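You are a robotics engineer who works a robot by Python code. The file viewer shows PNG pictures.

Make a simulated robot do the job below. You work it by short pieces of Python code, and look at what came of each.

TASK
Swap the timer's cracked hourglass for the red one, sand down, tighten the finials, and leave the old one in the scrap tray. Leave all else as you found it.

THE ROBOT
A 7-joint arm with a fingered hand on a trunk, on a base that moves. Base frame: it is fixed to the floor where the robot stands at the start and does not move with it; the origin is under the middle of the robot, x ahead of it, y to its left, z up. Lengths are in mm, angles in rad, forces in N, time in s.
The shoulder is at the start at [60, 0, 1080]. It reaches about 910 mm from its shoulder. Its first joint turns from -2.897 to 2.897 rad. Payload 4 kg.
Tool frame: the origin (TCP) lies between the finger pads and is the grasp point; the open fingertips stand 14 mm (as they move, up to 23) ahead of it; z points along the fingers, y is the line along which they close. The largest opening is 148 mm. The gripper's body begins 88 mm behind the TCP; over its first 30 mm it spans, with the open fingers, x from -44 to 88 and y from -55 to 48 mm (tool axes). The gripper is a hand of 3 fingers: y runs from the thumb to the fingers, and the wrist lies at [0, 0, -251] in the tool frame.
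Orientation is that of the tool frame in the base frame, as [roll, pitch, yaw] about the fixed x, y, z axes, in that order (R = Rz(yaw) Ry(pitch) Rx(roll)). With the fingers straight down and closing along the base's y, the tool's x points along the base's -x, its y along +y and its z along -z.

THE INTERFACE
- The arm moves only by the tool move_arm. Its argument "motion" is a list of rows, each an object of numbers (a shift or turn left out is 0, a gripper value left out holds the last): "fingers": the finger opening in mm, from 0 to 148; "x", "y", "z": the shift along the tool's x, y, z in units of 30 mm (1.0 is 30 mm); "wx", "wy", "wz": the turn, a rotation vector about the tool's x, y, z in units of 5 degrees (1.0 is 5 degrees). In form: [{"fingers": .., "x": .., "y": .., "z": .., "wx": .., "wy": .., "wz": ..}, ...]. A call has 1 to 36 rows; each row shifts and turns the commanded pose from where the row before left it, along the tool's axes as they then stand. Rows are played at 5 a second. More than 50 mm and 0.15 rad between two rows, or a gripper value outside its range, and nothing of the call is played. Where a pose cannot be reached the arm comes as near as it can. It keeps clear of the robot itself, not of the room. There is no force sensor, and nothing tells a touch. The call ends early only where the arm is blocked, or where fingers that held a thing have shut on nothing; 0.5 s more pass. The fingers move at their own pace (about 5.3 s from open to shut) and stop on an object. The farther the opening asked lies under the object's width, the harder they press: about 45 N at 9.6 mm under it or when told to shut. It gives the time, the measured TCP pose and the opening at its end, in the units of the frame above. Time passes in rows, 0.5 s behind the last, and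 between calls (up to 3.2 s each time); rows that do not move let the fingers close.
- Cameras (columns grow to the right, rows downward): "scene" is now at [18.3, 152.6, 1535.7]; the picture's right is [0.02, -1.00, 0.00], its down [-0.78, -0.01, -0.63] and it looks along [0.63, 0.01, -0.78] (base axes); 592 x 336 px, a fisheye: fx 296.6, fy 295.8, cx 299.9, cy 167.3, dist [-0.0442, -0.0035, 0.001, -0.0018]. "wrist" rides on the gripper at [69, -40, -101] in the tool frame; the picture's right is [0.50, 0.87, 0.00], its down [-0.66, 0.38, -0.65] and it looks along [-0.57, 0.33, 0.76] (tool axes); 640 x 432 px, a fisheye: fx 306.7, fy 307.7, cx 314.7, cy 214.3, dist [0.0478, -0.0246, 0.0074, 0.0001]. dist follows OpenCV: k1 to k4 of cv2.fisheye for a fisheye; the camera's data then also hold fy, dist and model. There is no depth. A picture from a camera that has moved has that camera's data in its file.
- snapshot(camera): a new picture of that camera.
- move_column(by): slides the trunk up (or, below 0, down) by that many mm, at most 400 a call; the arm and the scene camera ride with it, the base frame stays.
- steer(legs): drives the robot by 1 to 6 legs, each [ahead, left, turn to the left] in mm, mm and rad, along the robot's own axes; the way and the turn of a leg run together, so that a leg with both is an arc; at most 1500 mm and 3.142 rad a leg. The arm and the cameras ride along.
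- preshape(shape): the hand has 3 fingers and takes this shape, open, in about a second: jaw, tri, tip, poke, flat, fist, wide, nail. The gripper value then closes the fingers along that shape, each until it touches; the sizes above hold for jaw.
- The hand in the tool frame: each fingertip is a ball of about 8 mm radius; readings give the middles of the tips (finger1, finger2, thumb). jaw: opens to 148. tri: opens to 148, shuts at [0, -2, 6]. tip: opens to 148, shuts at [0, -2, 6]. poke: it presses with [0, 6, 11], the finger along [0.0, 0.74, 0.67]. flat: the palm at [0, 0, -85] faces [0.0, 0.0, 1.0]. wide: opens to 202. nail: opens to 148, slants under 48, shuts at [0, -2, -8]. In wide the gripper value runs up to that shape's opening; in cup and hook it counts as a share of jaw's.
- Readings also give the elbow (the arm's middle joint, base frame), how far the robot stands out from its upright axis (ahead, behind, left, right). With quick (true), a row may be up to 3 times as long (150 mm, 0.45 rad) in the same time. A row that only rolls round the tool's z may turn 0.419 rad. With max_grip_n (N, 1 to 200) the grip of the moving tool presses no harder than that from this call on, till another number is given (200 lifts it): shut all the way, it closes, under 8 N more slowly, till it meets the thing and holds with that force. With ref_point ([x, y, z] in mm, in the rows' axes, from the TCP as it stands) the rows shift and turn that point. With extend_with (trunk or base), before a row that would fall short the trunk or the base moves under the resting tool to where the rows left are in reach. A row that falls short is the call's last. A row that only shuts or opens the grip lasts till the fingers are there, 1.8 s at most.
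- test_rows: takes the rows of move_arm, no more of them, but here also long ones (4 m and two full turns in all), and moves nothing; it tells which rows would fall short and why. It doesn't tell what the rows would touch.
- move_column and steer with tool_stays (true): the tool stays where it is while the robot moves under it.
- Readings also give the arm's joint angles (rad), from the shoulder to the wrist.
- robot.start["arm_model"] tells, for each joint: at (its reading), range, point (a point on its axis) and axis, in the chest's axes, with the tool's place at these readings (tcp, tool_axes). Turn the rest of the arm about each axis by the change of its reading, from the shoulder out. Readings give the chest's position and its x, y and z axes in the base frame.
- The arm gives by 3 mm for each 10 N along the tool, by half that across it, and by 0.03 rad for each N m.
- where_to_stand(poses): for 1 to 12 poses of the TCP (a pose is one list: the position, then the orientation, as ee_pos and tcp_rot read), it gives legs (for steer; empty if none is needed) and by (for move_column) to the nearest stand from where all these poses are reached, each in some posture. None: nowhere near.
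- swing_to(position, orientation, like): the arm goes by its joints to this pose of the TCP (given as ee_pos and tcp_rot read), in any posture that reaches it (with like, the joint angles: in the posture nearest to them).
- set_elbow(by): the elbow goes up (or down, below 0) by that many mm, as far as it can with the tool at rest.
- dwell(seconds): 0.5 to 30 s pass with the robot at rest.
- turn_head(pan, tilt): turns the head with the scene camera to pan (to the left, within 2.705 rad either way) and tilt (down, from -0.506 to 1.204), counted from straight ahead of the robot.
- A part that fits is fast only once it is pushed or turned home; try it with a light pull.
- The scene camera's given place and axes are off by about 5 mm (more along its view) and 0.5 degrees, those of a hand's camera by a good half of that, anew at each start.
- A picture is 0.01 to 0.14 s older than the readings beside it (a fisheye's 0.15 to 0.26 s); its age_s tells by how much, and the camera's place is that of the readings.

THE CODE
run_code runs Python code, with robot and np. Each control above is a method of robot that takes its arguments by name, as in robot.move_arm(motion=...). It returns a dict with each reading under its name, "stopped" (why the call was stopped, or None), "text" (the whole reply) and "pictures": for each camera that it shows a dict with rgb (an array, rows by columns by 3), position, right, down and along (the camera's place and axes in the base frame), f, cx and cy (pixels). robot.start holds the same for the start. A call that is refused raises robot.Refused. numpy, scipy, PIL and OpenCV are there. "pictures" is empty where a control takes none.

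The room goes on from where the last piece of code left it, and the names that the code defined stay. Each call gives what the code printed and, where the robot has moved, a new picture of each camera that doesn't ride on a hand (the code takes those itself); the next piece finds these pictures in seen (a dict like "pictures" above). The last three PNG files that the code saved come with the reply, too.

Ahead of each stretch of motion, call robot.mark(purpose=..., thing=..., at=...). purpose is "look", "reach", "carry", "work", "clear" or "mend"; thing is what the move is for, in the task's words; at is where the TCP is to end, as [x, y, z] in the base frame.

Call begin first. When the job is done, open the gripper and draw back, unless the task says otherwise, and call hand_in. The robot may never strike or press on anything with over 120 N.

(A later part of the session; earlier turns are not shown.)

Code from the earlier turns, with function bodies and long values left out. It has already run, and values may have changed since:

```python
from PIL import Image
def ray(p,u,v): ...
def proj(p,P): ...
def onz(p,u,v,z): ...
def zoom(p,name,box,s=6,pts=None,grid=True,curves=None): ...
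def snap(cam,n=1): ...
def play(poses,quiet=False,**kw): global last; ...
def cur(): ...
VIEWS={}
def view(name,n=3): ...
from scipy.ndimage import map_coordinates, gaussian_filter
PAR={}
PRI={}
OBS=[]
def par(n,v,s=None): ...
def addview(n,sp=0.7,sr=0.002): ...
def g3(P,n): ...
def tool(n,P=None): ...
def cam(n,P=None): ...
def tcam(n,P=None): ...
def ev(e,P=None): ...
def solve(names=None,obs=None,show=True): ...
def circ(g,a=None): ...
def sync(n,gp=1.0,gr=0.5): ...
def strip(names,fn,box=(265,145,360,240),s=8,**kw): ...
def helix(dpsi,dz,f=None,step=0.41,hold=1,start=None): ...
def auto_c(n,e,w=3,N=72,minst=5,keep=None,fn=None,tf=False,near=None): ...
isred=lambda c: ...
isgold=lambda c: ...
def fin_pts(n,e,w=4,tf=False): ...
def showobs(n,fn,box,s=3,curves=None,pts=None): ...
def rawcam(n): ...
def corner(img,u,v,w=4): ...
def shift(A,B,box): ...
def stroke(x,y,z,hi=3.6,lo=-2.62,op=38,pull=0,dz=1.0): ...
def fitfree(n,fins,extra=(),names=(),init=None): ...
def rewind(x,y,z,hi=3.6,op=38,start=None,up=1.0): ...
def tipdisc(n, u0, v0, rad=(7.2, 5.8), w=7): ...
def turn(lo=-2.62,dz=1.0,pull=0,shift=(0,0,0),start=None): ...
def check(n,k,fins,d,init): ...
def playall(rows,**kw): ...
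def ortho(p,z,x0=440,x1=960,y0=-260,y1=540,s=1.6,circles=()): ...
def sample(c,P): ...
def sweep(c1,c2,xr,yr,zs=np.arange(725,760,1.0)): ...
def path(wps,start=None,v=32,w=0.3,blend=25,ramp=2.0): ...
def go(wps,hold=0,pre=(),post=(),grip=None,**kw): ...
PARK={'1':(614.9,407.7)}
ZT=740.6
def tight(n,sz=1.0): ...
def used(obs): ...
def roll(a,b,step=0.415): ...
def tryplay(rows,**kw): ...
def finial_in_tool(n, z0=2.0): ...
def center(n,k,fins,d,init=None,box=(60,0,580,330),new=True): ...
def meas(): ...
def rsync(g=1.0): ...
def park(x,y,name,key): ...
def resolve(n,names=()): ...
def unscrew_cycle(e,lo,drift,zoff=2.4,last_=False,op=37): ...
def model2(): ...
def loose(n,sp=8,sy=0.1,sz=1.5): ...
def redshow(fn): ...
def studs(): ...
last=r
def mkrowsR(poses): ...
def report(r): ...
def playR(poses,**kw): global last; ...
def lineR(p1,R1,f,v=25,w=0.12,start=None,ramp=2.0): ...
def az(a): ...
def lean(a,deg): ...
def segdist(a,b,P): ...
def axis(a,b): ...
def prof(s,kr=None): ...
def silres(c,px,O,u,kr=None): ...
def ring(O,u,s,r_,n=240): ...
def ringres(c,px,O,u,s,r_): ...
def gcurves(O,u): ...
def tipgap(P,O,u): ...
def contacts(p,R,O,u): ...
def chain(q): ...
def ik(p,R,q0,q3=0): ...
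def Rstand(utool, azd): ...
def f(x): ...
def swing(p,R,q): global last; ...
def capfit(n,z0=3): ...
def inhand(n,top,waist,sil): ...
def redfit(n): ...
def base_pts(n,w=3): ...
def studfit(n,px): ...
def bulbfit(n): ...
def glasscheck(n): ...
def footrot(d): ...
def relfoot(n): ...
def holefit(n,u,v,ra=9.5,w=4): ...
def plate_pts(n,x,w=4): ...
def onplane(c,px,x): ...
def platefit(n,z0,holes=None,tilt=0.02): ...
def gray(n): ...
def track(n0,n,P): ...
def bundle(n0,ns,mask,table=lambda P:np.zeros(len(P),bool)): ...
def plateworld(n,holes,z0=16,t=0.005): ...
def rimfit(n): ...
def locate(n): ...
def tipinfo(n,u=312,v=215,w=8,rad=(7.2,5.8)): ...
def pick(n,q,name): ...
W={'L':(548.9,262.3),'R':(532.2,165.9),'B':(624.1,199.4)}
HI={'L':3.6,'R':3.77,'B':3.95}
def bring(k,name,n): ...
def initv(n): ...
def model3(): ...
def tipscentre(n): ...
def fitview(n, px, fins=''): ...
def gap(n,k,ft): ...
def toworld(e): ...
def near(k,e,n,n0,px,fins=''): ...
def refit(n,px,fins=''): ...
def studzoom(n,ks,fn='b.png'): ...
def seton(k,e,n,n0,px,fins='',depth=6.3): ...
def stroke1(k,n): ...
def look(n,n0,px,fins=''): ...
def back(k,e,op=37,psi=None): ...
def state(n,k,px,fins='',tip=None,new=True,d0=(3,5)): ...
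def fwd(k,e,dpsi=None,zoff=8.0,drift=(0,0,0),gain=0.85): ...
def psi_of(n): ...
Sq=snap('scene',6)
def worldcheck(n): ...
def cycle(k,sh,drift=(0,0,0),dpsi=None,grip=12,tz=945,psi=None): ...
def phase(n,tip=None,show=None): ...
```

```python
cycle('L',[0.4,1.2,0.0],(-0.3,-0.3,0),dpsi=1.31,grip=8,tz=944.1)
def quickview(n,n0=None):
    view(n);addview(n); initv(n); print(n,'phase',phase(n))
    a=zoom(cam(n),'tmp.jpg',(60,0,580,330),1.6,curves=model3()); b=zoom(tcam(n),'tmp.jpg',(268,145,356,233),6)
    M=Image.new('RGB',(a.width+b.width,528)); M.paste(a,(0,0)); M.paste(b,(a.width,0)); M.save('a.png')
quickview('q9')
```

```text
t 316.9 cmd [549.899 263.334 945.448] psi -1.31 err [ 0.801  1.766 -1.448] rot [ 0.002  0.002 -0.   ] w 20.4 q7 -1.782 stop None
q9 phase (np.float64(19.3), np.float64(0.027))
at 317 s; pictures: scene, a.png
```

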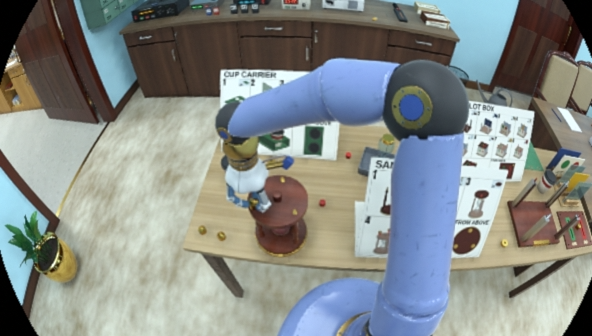

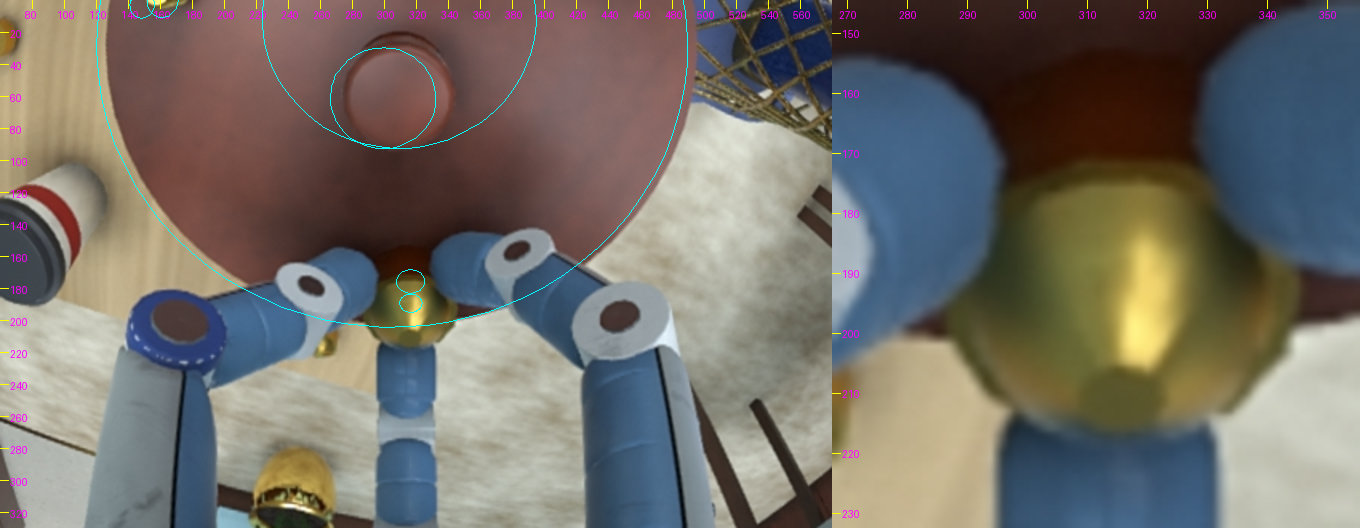

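```python
e=state('q9','L','B',new=False,d0=(0.5,3)); Sq2=snap('scene',6)
def timermove(A,B): 
    out=[]
    for b in [(256,240,312,258),(288,204,303,219),(276,173,290,186),(195,224,230,242)]:
        try: out.append(shift(A,B,b))
        except Exception: out.append(None)
    print(out)
timermove(Sq,Sq2); print(tipscentre('q9'),tipscentre('q8'),tipscentre('q7')); print({k:v for k,v in last.items() if k not in('pictures',)}['text'])
```

```text
q9 tip [315.2 211.4] in tool [ 1.   1.1 -6.8] | tool z 943.8 d 1.04(0.30) d by axis -1.39 tip-tool [-0.46 -2.79  9.18] offs [ 0.7 -4.5 -0.2] [0.    0.    0.098]
[(array([-0.36,  0.11]), 0.993), (array([-0.49,  0.35]), 0.928), (array([ 0.15, -0.04]), 0.996), (array([ 0.01, -0.01]), 0.987)]
(array([ 1.51,  0.61, 17.58]), array([5.9, 5.7, 5.6])) (array([-0.38, -0.95, 17.35]), array([6. , 6. , 5.5])) (array([-0.14,  0.18, 17.45]), array([4.8, 6.3, 6.1]))
clock: 316.9
ee_pos: [550.7, 265.1, 944.0]
tcp_rot: [3.139, 0.001, -1.832]
width: 20.4
shape: jaw
fingertips: [[18.0, 6.7, 5.9], [-13.6, 9.6, 5.7], [0.0, -16.9, 5.6]]
joint angles: [0.044, 0.545, 0.901, 1.895, -0.515, 0.955, -1.782]
elbow: [407.0, 19.9, 1355.7]
joints allow a turn about the tool's z of: [6.109, -1.745]
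trunk travel left (down, up): [-515.0, 75.0]
robot x, y, heading: [154.2, 2.2, 0.001]
stands out: [461.0, 289.0, 330.0, 262.0]
chest position: [152.2, 0.1, 1078.5]
chest axes: [[1.0, 0.0031, -0.0002], [-0.0031, 1.0, -0.0001], [0.0002, 0.0001, 1.0]]
head pan, tilt: [0.019, 0.888]
at 317 s; pictures: a.png
```

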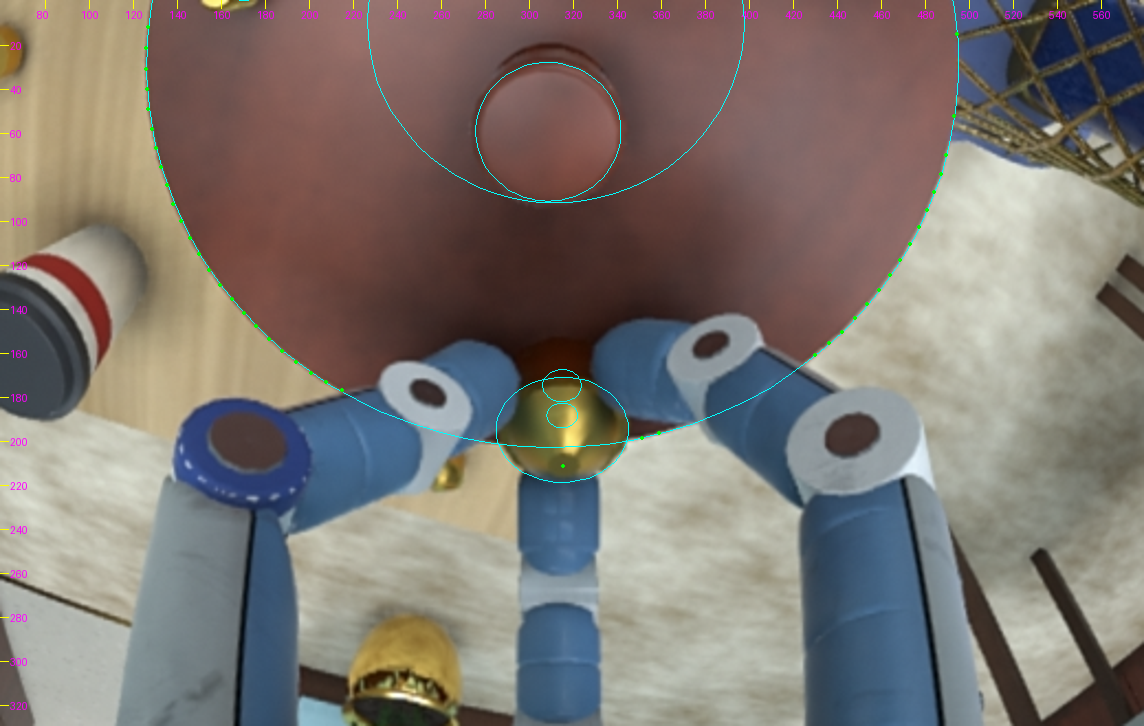

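```python
def step(dpsi,sh=(0,0,0),grip=8,n=None):
    a=cur(); b=a+np.r_[sh,dpsi,0]; return tryplay(roll(a,b,0.415 if n is None else abs(dpsi)/n+1e-6),max_grip_n=grip)
step(0.785,(-0.4,-1.6,0))
quickview('q10'); Sq3=snap('scene',6); timermove(Sq2,Sq3); print(tipscentre('q10'))
```

```text
t 317.7 cmd [549.499 261.734 945.448] psi -0.53 err [-1.299  1.766 -2.148] rot [-0.     0.002  0.003] w 20.7 q7 -1.107 stop None
q10 phase (np.float64(15.0), np.float64(0.032))
[(array([-0.06, -0.28]), 0.991), (array([ 0.2 , -0.15]), 0.942), (array([-0.16, -0.07]), 0.954), (array([-0.09,  0.02]), 0.957)]
(array([-0.38,  0.88, 17.79]), array([4.2, 6.2, 5.6]))
at 318 s; pictures: scene, a.png
```

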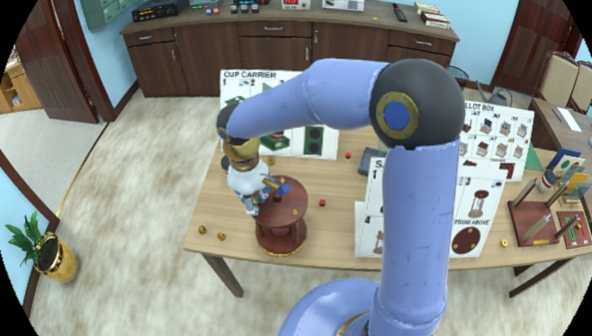

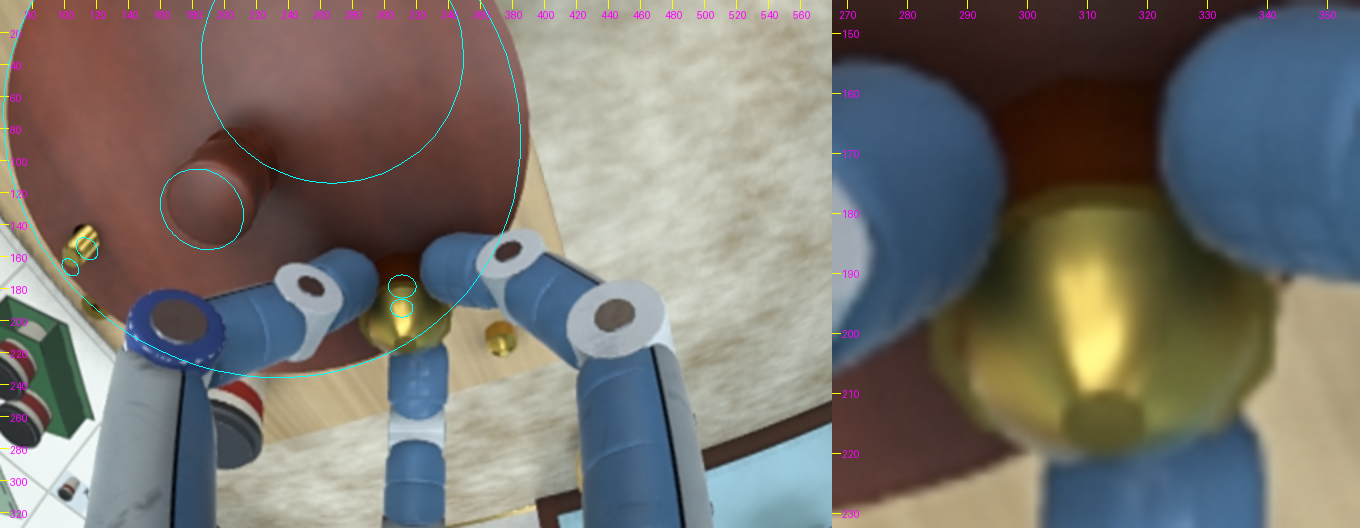

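```python
def twist(n):
    T=VIEWS[n]['tips']; c=tipscentre(n)[0]; a=np.degrees(np.arctan2(T[:,1]-c[1],T[:,0]-c[0]))-[30,150,-90]; return a.round(1),round(a.mean(),1)
for n in ['b0','b1','b2','b3','q3','q4','q6','q7','q8','q9','q10']: print(n,twist(n),VIEWS[n]['tips'].ravel())
strip(['b0','b1','q9','q10'],'b.png',box=(260,135,370,280),s=3.5)
```

```text
b0 (array([-3.9, -4.9,  4.5]), np.float64(-1.4)) [ 14.    8.1   2.7 -16.   10.4   3.8  -0.3 -17.    3.1]
b1 (array([ 0.2, -5.2,  4.3]), np.float64(-0.2)) [ 14.    8.1   2.7 -15.8   9.4   3.3   0.  -18.5   3.4]
b2 (array([ 3.1, -5.6,  2.7]), np.float64(0.1)) [ 13.5   7.9   3.  -14.7   8.5   3.4   0.  -18.5   3.4]
b3 (array([-0.9, -2.2,  5.1]), np.float64(0.7)) [ 13.6   7.2   3.2 -16.2   8.    4.1   0.  -18.5   3.4]
q3 (array([-4.9,  3.4,  3.9]), np.float64(0.8)) [ 14.8   8.    5.4 -16.6   8.4   4.9   0.2 -16.8   4.9]
q4 (array([-4.9,  3.4,  3.9]), np.float64(0.8)) [ 14.8   8.    5.4 -16.6   8.4   4.9   0.2 -16.8   4.9]
q6 (array([-0.7,  1.4, -2.4]), np.float64(-0.6)) [ 16.    8.7   5.5 -15.6   8.5   6.5  -0.5 -18.2   5. ]
q7 (array([1.1, 3.8, 5.1]), np.float64(3.3)) [ 14.8   9.2   4.8 -15.8   7.9   6.3   1.4 -17.2   6.1]
q8 (array([ 4.6, -2.6,  0.9]), np.float64(1.0)) [ 13.9   8.9   6.  -15.    8.4   6.   -0.1 -18.3   5.5]
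q9 (array([-9.7, -0.8, -4.9]), np.float64(-5.1)) [ 18.    6.7   5.9 -13.6   9.6   5.7   0.  -16.9   5.6]
q10 (array([-14.9,  -9.5,   1.2]), np.float64(-7.7)) [ 16.8   5.5   4.2 -14.1  12.2   6.2   0.  -16.9   5.6]
at 318 s; pictures: b.png
```

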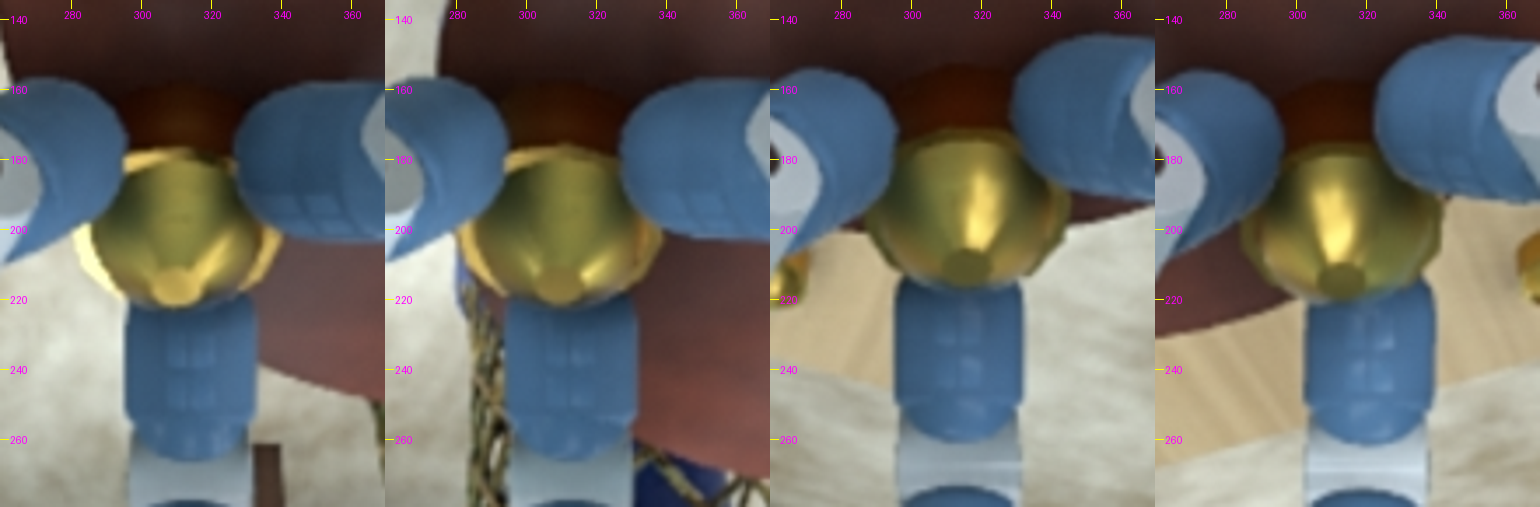

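```python
def snug(dpsi,grip,n=3):
    a=cur(); return play([a]+[a+[0,0,0,dpsi*(i+1)/n,0] for i in range(n)],max_grip_n=grip)
snug(0.36,22)
quickview('q11'); Sq4=snap('scene',6); timermove(Sq3,Sq4); print(tipscentre('q11'),twist('q11'))
def relphase(n):
    # the finial's corners, as an azimuth in the timer's frame (falls as it tightens)
    R=tool(n)[1]; th=np.radians(phase(n)[0]); d=R@[np.cos(th),np.sin(th),0]; return round(np.degrees(np.arctan2(d[1],d[0]))%30,1)
import shutil; shutil.copy('a.png','b.png')
for n in ['q10','q11']: state(n,'L','B',new=False,d0=(0,3))
print([(n,relphase(n)) for n in ['a4','q8','q9','q10','q11']])
```

```text
t 319.0 cmd [549.499 261.734 945.448] psi -0.17 err [ 0.801  2.066 -0.848] rot [ 0.002 -0.003  0.005] w 20.0 q7 -0.792 stop None
q11 phase (np.float64(1.3), np.float64(0.015))
[(array([0.72, 0.04]), 0.986), (array([0.53, 0.19]), 0.949), (array([1.11, 0.21]), 0.958), (array([ 0.08, -0.06]), 0.988)]
(array([ 0.15, -1.22, 16.39]), array([5.3, 5.3, 5.7])) (array([  9.5, -17.2,   1.6]), np.float64(-2.0))
q10 tip [312.8 216.5] in tool [ 0.5  0.2 -9.8] | tool z 943.8 d 2.22(0.36) d by axis 1.65 tip-tool [-0.77 -0.57 10.4 ] offs [ 2.4 -4.7 -0.4] [0.    0.    0.071]
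q11 tip [309.7 213.4] in tool [-0.1 -0.8 -8. ] | tool z 944.4 d 3.02(0.46) d by axis 0.43 tip-tool [-1.39 -2.42 10.61] offs [ 1.  -3.  -0.1] [0.    0.001 0.043]
[('a4', np.float64(22.2)), ('q8', np.float64(0.5)), ('q9', np.float64(1.4)), ('q10', np.float64(19.3)), ('q11', np.float64(11.0))]
at 319 s; pictures: scene, b.png, a.png
```

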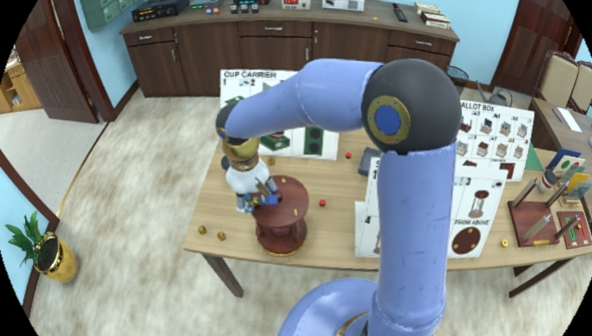

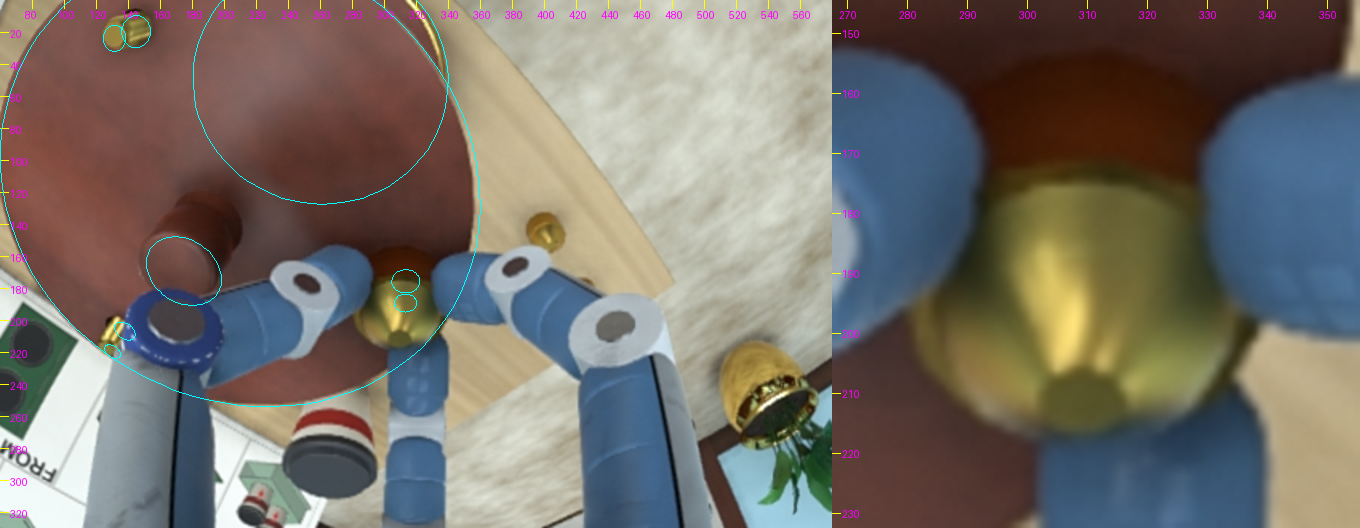

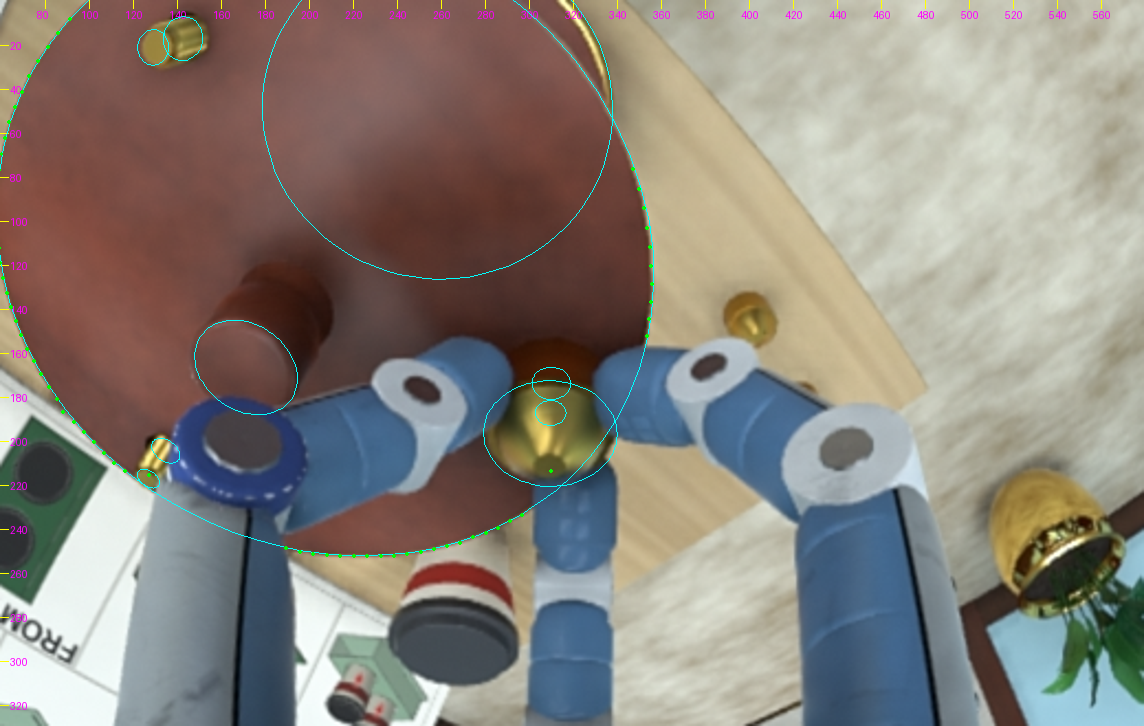

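```python
for n,ks in [('q10','B'),('q11','RB')]: state(n,'L',ks,new=False,d0=(0,3))
M=Image.new('RGB',(1440,960))
for i,(n,k) in enumerate([('q10','B'),('q11','B'),('q11','R'),('q8','B'),('q8','R')]):
    u,v=proj(cam(n),ev('%sx,%sy,zu'%(k,k)))[0].astype(int); showobs(n,'tmp.jpg',(u-20,max(v-22,0),u+20,max(v-22,0)+40),12,[circ(ev('%sx,%sy,zu,3'%(k,k)))]); M.paste(Image.open('tmp.jpg'),(480*(i%3),480*(i//3)))
M.save('b.png')
showobs('q11','a.png',(40,0,380,270),4.2,model3())
```

```text
q10 tip [312.8 216.5] in tool [ 0.5  0.2 -9.8] | tool z 943.8 d 2.22(0.36) d by axis 1.65 tip-tool [-0.77 -0.57 10.4 ] offs [ 2.4 -4.7 -0.4] [0.    0.    0.071]
q11 tip [309.7 213.4] in tool [-0.1 -0.8 -8. ] | tool z 944.6 d 2.21(0.37) d by axis 0.62 tip-tool [-0.68 -1.91  9.6 ] offs [ 0.3 -3.6  0. ] [0.002 0.001 0.055]
at 319 s; pictures: b.png, a.png
```

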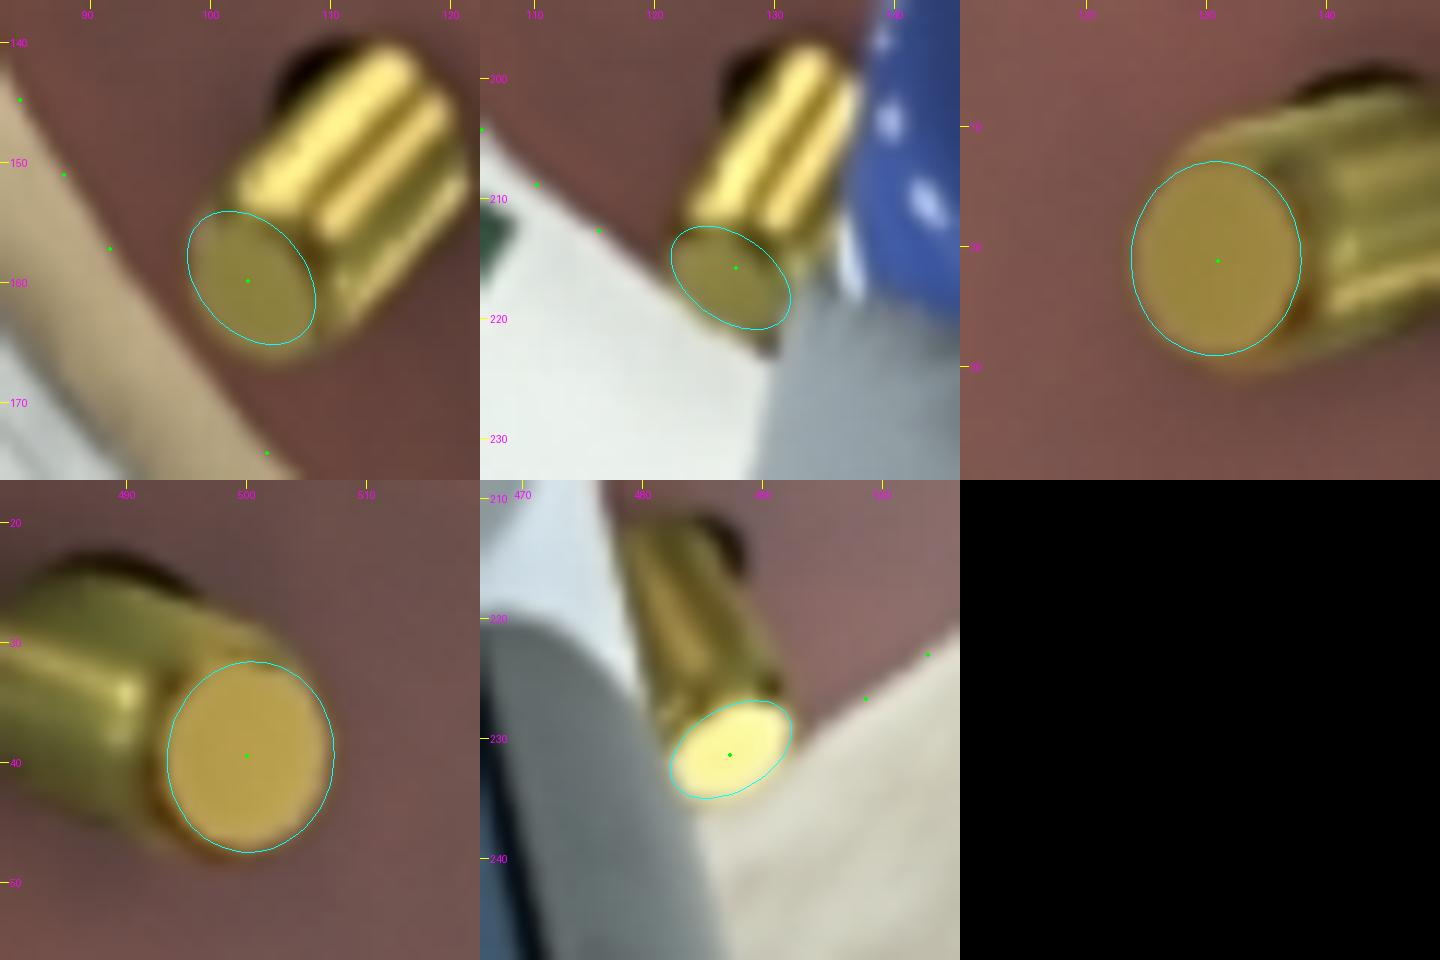

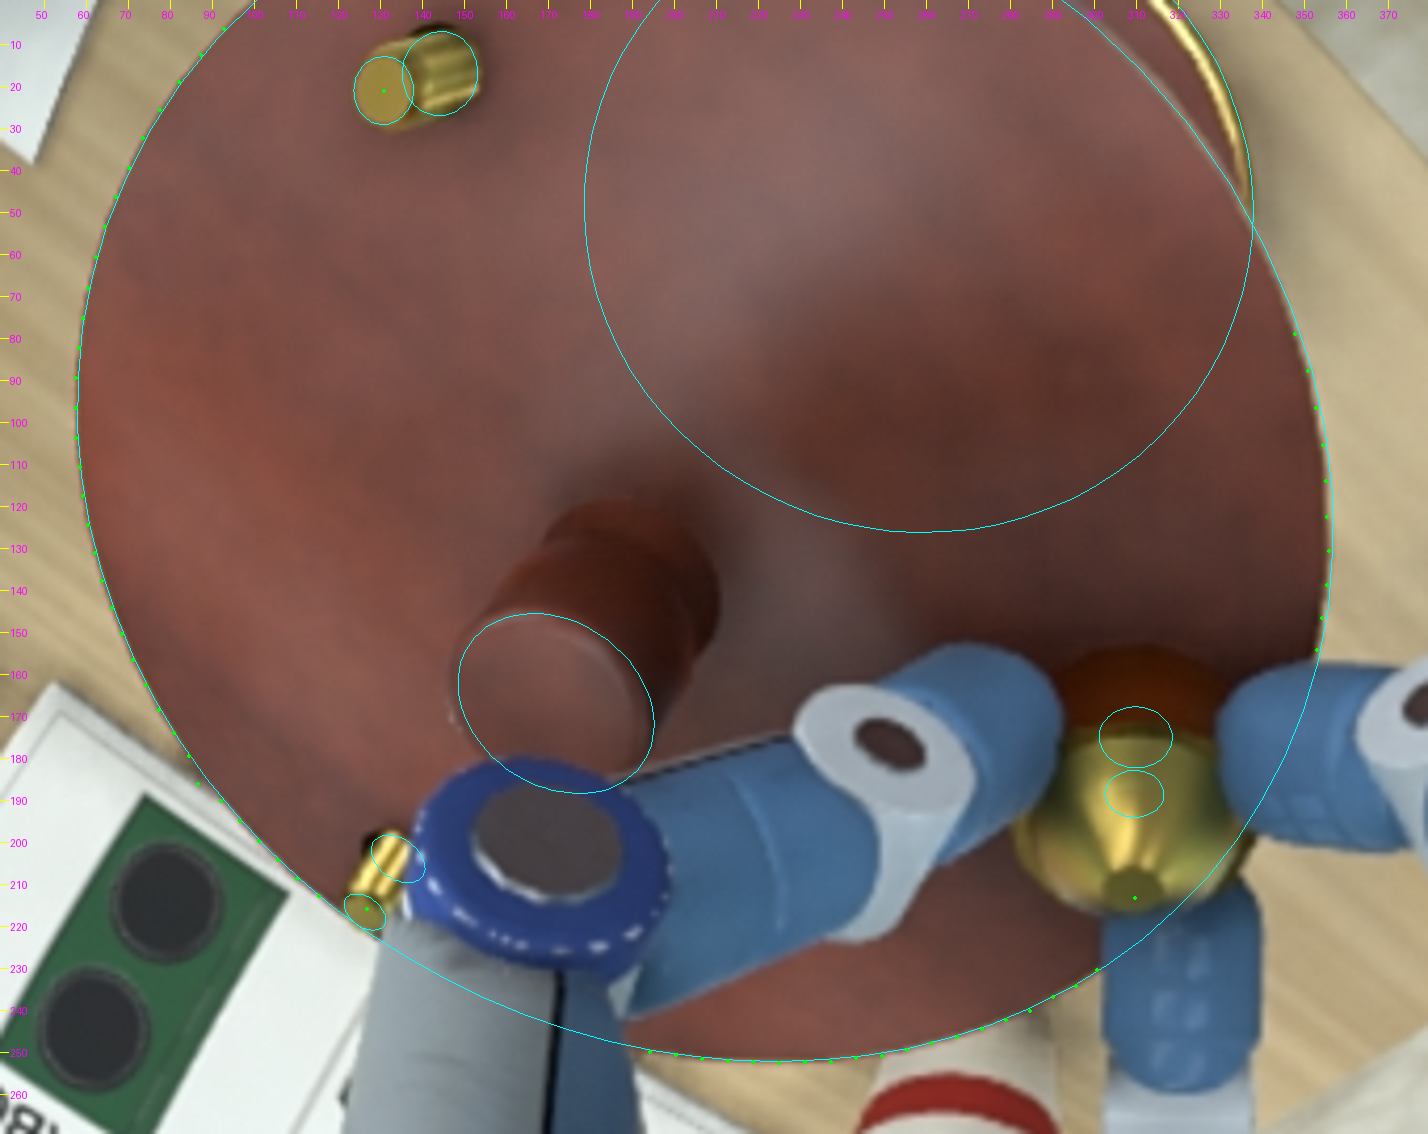

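```python
def tipfind(n,u,v,w=3):
    im=gaussian_filter(VIEWS[n]['rgb'].astype(float),(.4,.4,0)); a=np.linspace(0,2*np.pi,32,endpoint=False)
    ring=lambda s:np.c_[np.cos(a)*(7.0+s),np.sin(a)*(5.7+s)]
    U,Vv=np.meshgrid(np.arange(-w,w,.1)+u,np.arange(-w,w,.1)+v); G=np.c_[U.ravel(),Vv.ravel()]
    col=lambda R:np.stack([map_coordinates(im[...,k],[(G[:,None,1]+R[None,:,1]),(G[:,None,0]+R[None,:,0])],order=1) for k in range(3)],-1)
    m=np.median(col(ring(-3.5)),1,keepdims=True); di=np.linalg.norm(col(ring(-1.0))-m,axis=2); do=np.linalg.norm(col(ring(1.0))-m,axis=2)
    return G[np.argmax(((do-di)/(do+di+8)).mean(1))]
for n,ks,t in [('q7','B',(310.4,214.6)),('q8','RB',(307.7,212.8)),('q9','',(315.6,210.7)),('q10','B',(312.7,214.7)),('q11','RB',(308.7,211))]:
    state(n,'L',ks or 'B',new=False,d0=(0,3),tip=tipfind(n,*t))
ns=['q8','q9','q10','q11']; par('lx',0,.4);par('ly',0,.4)
for o in OBS:
    if o['n'] in ns and o['e']=='Lx,Ly,zf+dd': o['e']='Lx+lx,Ly+ly,zf+dd'
for n in ns: PRI[n+'.r0']=PRI[n+'.r1']=(0,.004)
sd=solve([n+'.%s%d'%(a,i) for n in ns for a in 'pr' for i in range(3)]+['dd','pdx','pdy','lx','ly'],[o for o in OBS if o['n'] in ns])
print([(n,phase(n,[o for o in OBS if o['n']==n and 'dd' in o['e']][0]['px'])) for n in ns])
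pd=(PAR['pdx'],PAR['pdy']); PAR['pdx']=PAR['pdy']=0
for n,t in [('a4',(312.4,209.9)),('b0',(310.7,216.5)),('b1',(309.2,215.7))]: state(n,'L','','RB',new=False,d0=(0,3),tip=tipfind(n,*t))
PAR['pdx'],PAR['pdy']=pd
strip(ns,'a.png',box=(275,165,350,230),s=5)
```

```text
q7 tip [310.3 214.4] in tool [ 0.1 -0.6 -8.6] | tool z 944.6 d 0.39(0.58) d by axis 1.23 tip-tool [-0.3  -0.23  7.77] offs [ 0.8 -5.5 -1. ] [0.004 0.001 0.114]
q8 tip [307.6 212.9] in tool [-0.4 -1.6 -7.7] | tool z 944.1 d 0.48(0.42) d by axis -0.13 tip-tool [0.77 1.33 8.36] offs [ 0.9 -5.6 -0.2] [ 0.005 -0.     0.065]
q9 tip [315.5 211.3] in tool [ 1.1  1.2 -6.7] | tool z 943.8 d 0.98(0.30) d by axis -1.44 tip-tool [-0.57 -2.82  9.12] offs [ 0.8 -4.4 -0.2] [0.    0.    0.096]
q10 tip [312.8 215.3] in tool [ 0.5  0.2 -9.1] | tool z 943.8 d 1.54(0.36) d by axis 0.94 tip-tool [-0.8  -0.58  9.73] offs [ 2.5 -4.7 -0.4] [0.   0.   0.07]
q11 tip [309.2 211.6] in tool [-0.2 -1.  -6.9] | tool z 944.5 d 1.03(0.36) d by axis -0.55 tip-tool [-0.59 -1.97  8.5 ] offs [ 0.2 -3.5 -0. ] [0.002 0.001 0.055]
cost 16.0 dd=0.38(0.27) pdx=0.30(0.13) pdy=-0.46(0.13) lx=0.10(0.20) ly=0.25(0.15)
[('q8', (np.float64(6.7), np.float64(0.028))), ('q9', (np.float64(19.3), np.float64(0.027))), ('q10', (np.float64(15.0), np.float64(0.032))), ('q11', (np.float64(6.5), np.float64(0.026)))]
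a4 tip [312.2 209.7] in tool [ 0.4  0.  -5.7] | tool z 947.8 d -0.36(0.37) d by axis 1.48 tip-tool [-1.23 -0.17  3.86] offs [0.3 0.6 0.7] [0. 0. 0.]
b0 tip [310.6 216.7] in tool [  0.1  -0.5 -10. ] | tool z 943.4 d -0.16(0.33) d by axis 1.38 tip-tool [-0.96  0.52  8.44] offs [-0.  -0.2 -0.4] [-0.001  0.    -0.011]
b1 tip [309.1 215.7] in tool [-0.2 -1.  -9.4] | tool z 943.9 d -0.13(0.49) d by axis 1.32 tip-tool [-1.17  0.66  7.95] offs [ 0.5 -0.7  0.2] [ 0.     0.001 -0.013]
at 319 s; pictures: a.png
```

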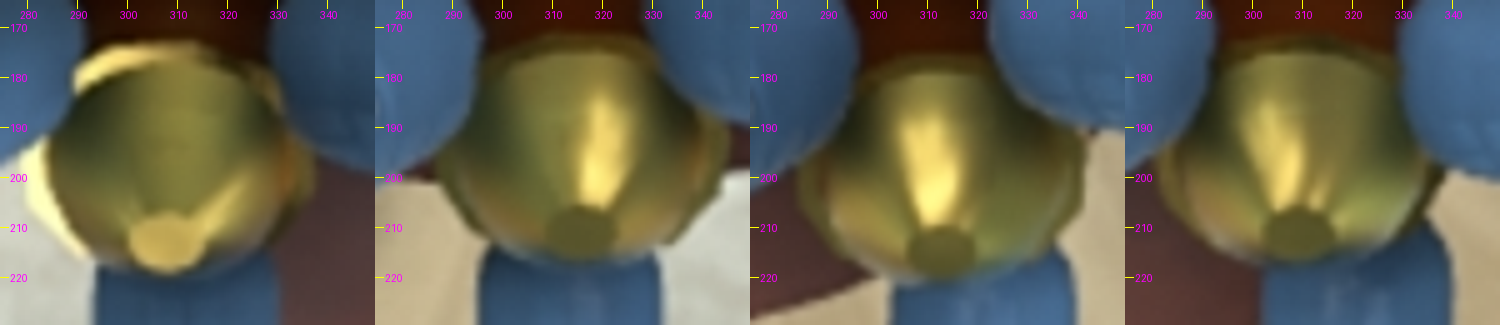

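```python
step(0.36,(-0.4,-1.2,0),grip=22,n=2)
def check(n,k,ks,fins,SA):
    view(n);addview(n); q,b=finial_in_tool(n,0.0); m=proj(tcam(n),[b[1],b[2],-9.6])[0]; t=tipfind(n,*m,4)
    e=state(n,k,ks,fins,tip=t,new=False,d0=(0,3)); ph=phase(n,t); R=tool(n)[1]; th=np.radians(ph[0]); d=R@[np.cos(th),np.sin(th),0]
    print('phase',ph,'relphase %.1f'%(np.degrees(np.arctan2(d[1],d[0]))%30),'twist',twist(n)); S=snap('scene',6); timermove(SA,S)
    a=Image.open('a.png'); a=a.resize((int(a.width*528/a.height),528)); b=zoom(tcam(n),'tmp.jpg',(268,145,356,233),6)
    M=Image.new('RGB',(a.width+b.width,528)); M.paste(a,(0,0)); M.paste(b,(a.width,0)); M.save('a.png'); return e,S
e,Sq5=check('q12','L','R','',Sq4)
```

```text
t 319.8 cmd [549.099 260.534 945.448] psi 0.19 err [ 0.101  0.866 -1.648] rot [-0.004 -0.002  0.005] w 19.9 q7 -0.475 stop None
q12 tip [310.  211.8] in tool [-0.  -0.8 -7. ] | tool z 942.7 d -1.29(0.97) d by axis -2.24 tip-tool [-0.14 -1.59  7.97] offs [ 0.3 -2.8 -2.2] [0.005 0.034 0.216]
phase (np.float64(28.6), np.float64(0.022)) relphase 2.9 twist (array([ -5.7, -29.1,  21.2]), np.float64(-4.5))
[(array([ 1.71, -0.06]), 0.98), (array([1.17, 0.06]), 0.962), (array([ 3.64, -0.46]), 0.967), (array([-0.02,  0.06]), 0.988)]
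at 320 s; pictures: scene, a.png
```

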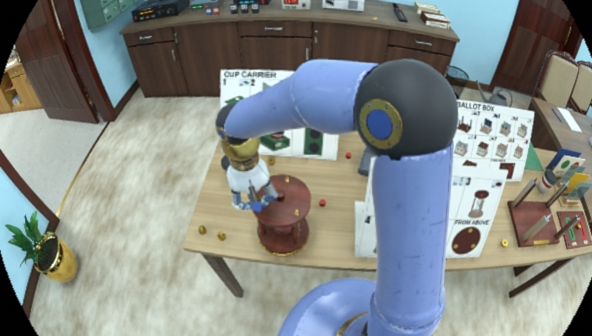

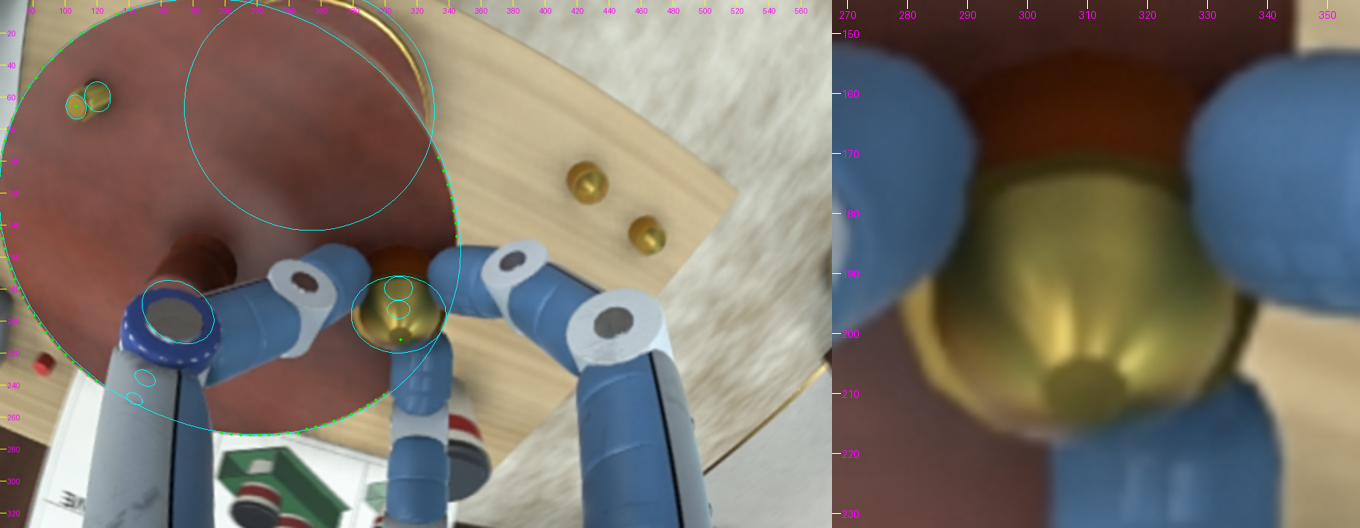

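```python
def leave(name,key,name2,n):
    a=cur(); robot.mark(purpose='clear',thing=name,at=[a[0],a[1],988]); play([np.r_[a[:4],35]])
    x,y=PARK[key]; robot.mark(purpose='reach',thing=name2,at=[x,y,756.5])
    r=go([[a[0],a[1],990,a[3],40],[x,y-5,990,0.7,40],[x,y,860,0.7,40],[x,y,775,0.7,40]],hold=1)
    view(n);addview(n); m=proj(cam(n),[x,y,ZT+24.5])[0]; q=tipdisc(n,*m,(6.3,5.3),7); F=onz(cam(n),*q,ZT+24.5); print(q,F,F-tool(n)[0])
    zoom(cam(n),'a.png',(250,120,380,240),5,pts=[F],curves=[circ([F[0],F[1],ZT+14.9,12.5])]); return q
q=leave('first finial','2','second finial','r0')
Sr=snap('scene',6); timermove(Sq5,Sr)
M=Image.new('RGB',(1280,800))
for i,v in enumerate([Sq,Sr]): M.paste(zoom(v,'tmp.jpg',(240,160,320,260),8),(640*i,0))
M.save('b.png')
```

```text
t 321.4 cmd [549.099 260.534 945.448] psi 0.19 err [-0.199  1.666 -1.348] rot [-0.004 -0.    -0.001] w 34.7 q7 -0.469 stop None
t 325.2 cmd [561.299 453.946 775.   ] psi 0.70 err [0.401 2.154 0.   ] rot [-0.001 -0.    -0.001] w 40.0 q7 0.288 stop None
[306.503 189.874] [562.792 452.976 765.1  ] [ 0.472 -2.54  -9.462]
[(array([-5.16,  0.76]), 0.661), None, None, (array([-0.81,  0.79]), 0.495)]
at 325 s; pictures: scene, a.png, b.png
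```

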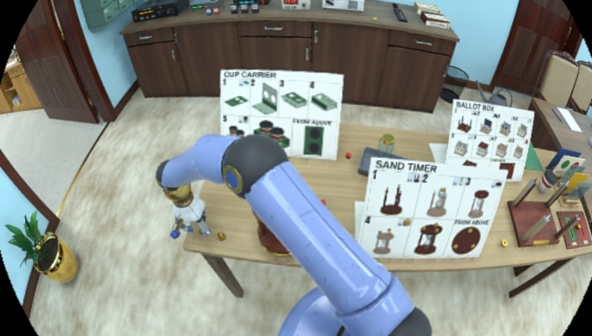

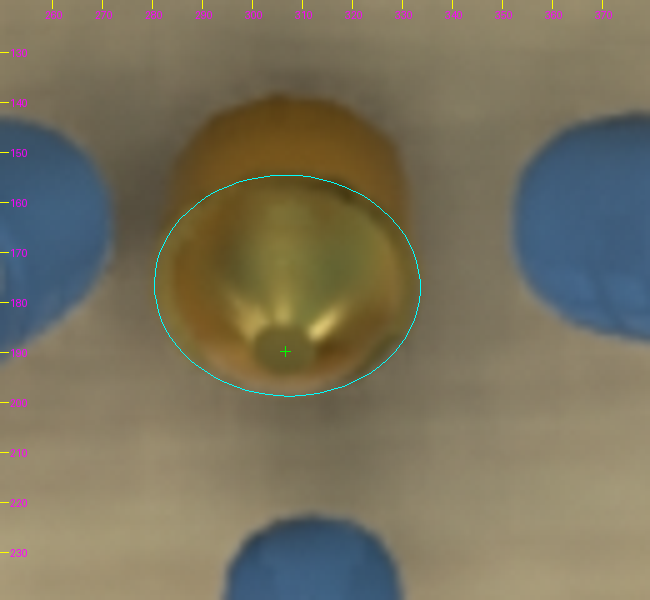

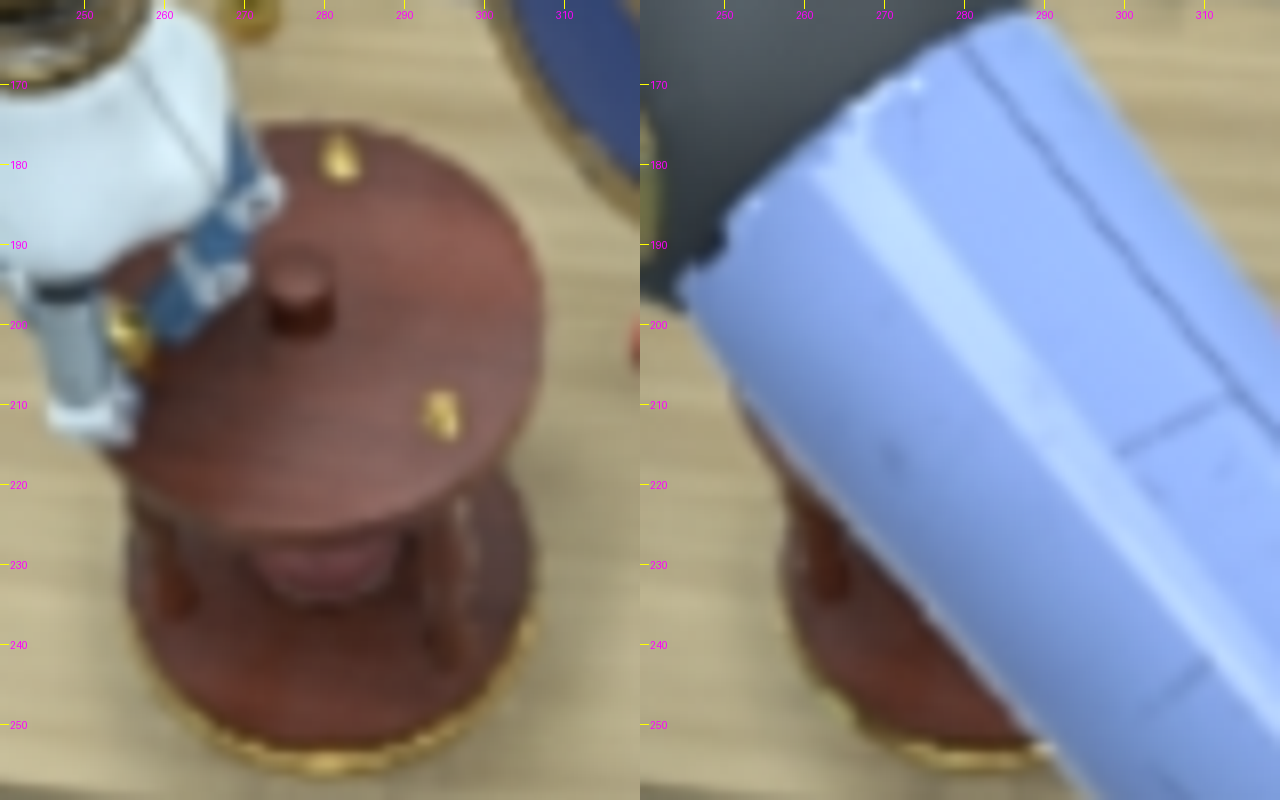

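```python
def pick(n,q,name,zo=7.6):
    F=onz(cam(n),*q,ZT+24.5+1.0); e=F-tool(n)[0]; a=cur(); b=a+[e[0],e[1],e[2]-zo,0,0]
    play([a+(b-a)*[1,1,.3,1,1],a+(b-a)*[1,1,.8,1,1],b,np.r_[b[:4],0]],max_grip_n=15)
    view(n+'g');addview(n+'g'); return tipinfo(n+'g')
q,t=pick('r0',q,'second finial')
if 18<last['width']<24 and abs(t[2]+8)<3.5:
    W['R']=(530.0,162.7); bring('R','second finial','r1'); initv('r1'); showobs('r1','a.png',(60,0,580,330),2.6,model3()); strip(['r0g','r1'],'b.png',s=5)
else: strip(['r0g'],'b.png',s=5)
```

```text
t 327.7 cmd [561.052 451.57  758.938] psi 0.70 err [ 0.048  1.83  -1.538] rot [-0.001 -0.     0.002] w 20.3 q7 0.291 stop None
r0g tip px [318. 219.] nearest to axis [  1.29    2.159 -10.983]
t 331.9 cmd [530.  162.7 976. ] psi -2.45 err [ 1.2  0.1 -0.7] rot [-0.    -0.003  0.007] w 20.3 q7 -2.84 stop None
r1 tip px [317.25 208.5 ] nearest to axis [ 1.157  1.951 -4.572]
at 332 s; pictures: scene, a.png, b.png
```

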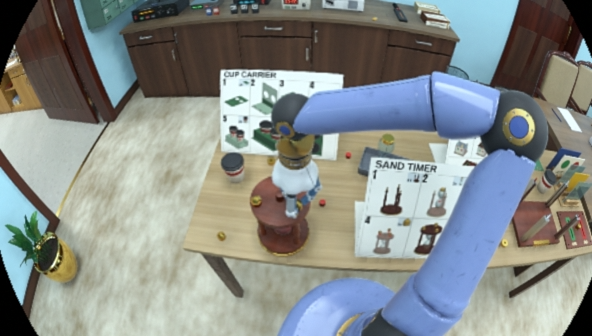

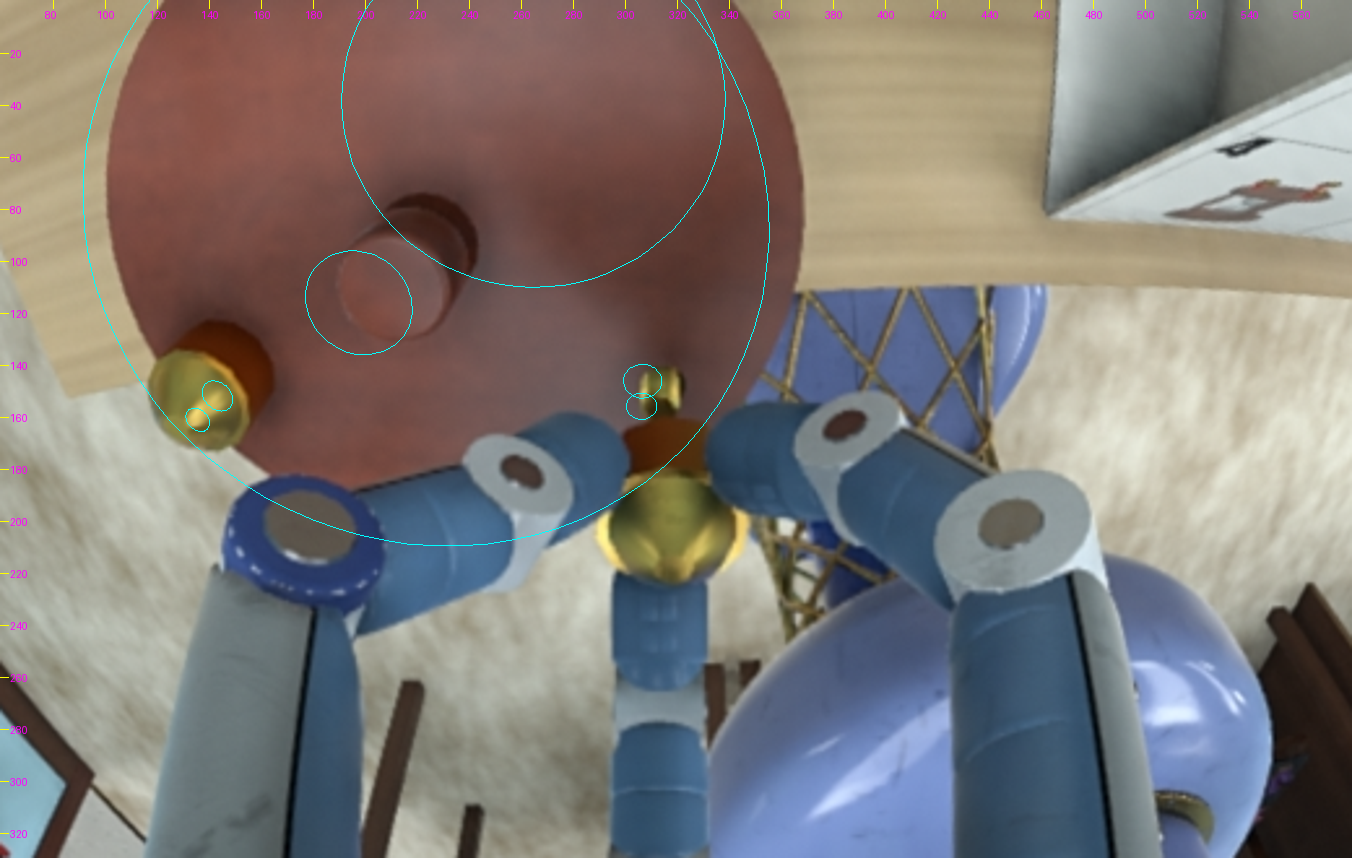

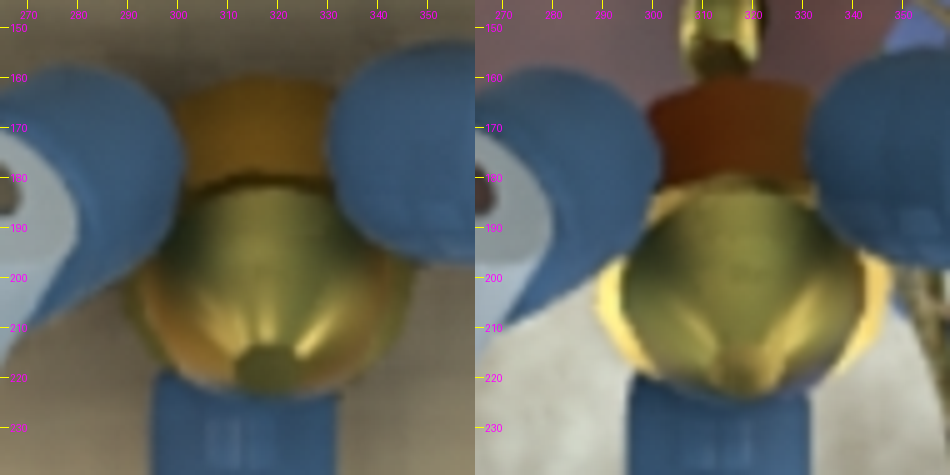

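```python
def initat(n,k,px,yaw):
    for j in range(3): PAR[n+'.p%d'%j]=0; PAR[n+'.r%d'%j]=0
    PAR[n+'.r2']=yaw; F=onz(cam(n),*px,PAR['zu']); PAR[n+'.p0']=PAR[k+'x']-F[0]; PAR[n+'.p1']=PAR[k+'y']-F[1]
initat('r1','R',(313.4,157.5),0.17); fitview('r1',{'R':(313.4,157.5)},'L'); print(tool('r1')[0],g3(PAR,'r1.p'),g3(PAR,'r1.r'),tipscentre('r1'),tipscentre('r0g'))
mod4=lambda fins:model3()+[circ(ev('%sx,%sy,%s'%(k,k,z))) for k in fins for z in ('zs,rf','zt,rf','zf,2.9')]
showobs('r1','a.png',(90,0,380,230),4.8,mod4('L'))
M=Image.new('RGB',(1400,700)); M.paste(zoom(cam('r1'),'tmp.jpg',(105,112,175,182),10),(0,0)); M.paste(zoom(cam('r1'),'tmp.jpg',(296,132,331,167),20,curves=model3()),(700,0)); M.save('b.png')
```

```text
r1 tool [537.968 161.176 974.779] vs reading [ 6.809 -1.78  -0.498] [ 0.012 -0.001  0.113] {}
[538.526 161.355 975.933] [ 7.366 -1.6    0.655] [0.    0.    0.118] (array([-1.11,  3.08, 17.25]), array([4.4, 4.9, 4.6])) (array([-0.56,  3.48, 17.62]), array([5.1, 4.9, 4.6]))
at 332 s; pictures: a.png, b.png
```

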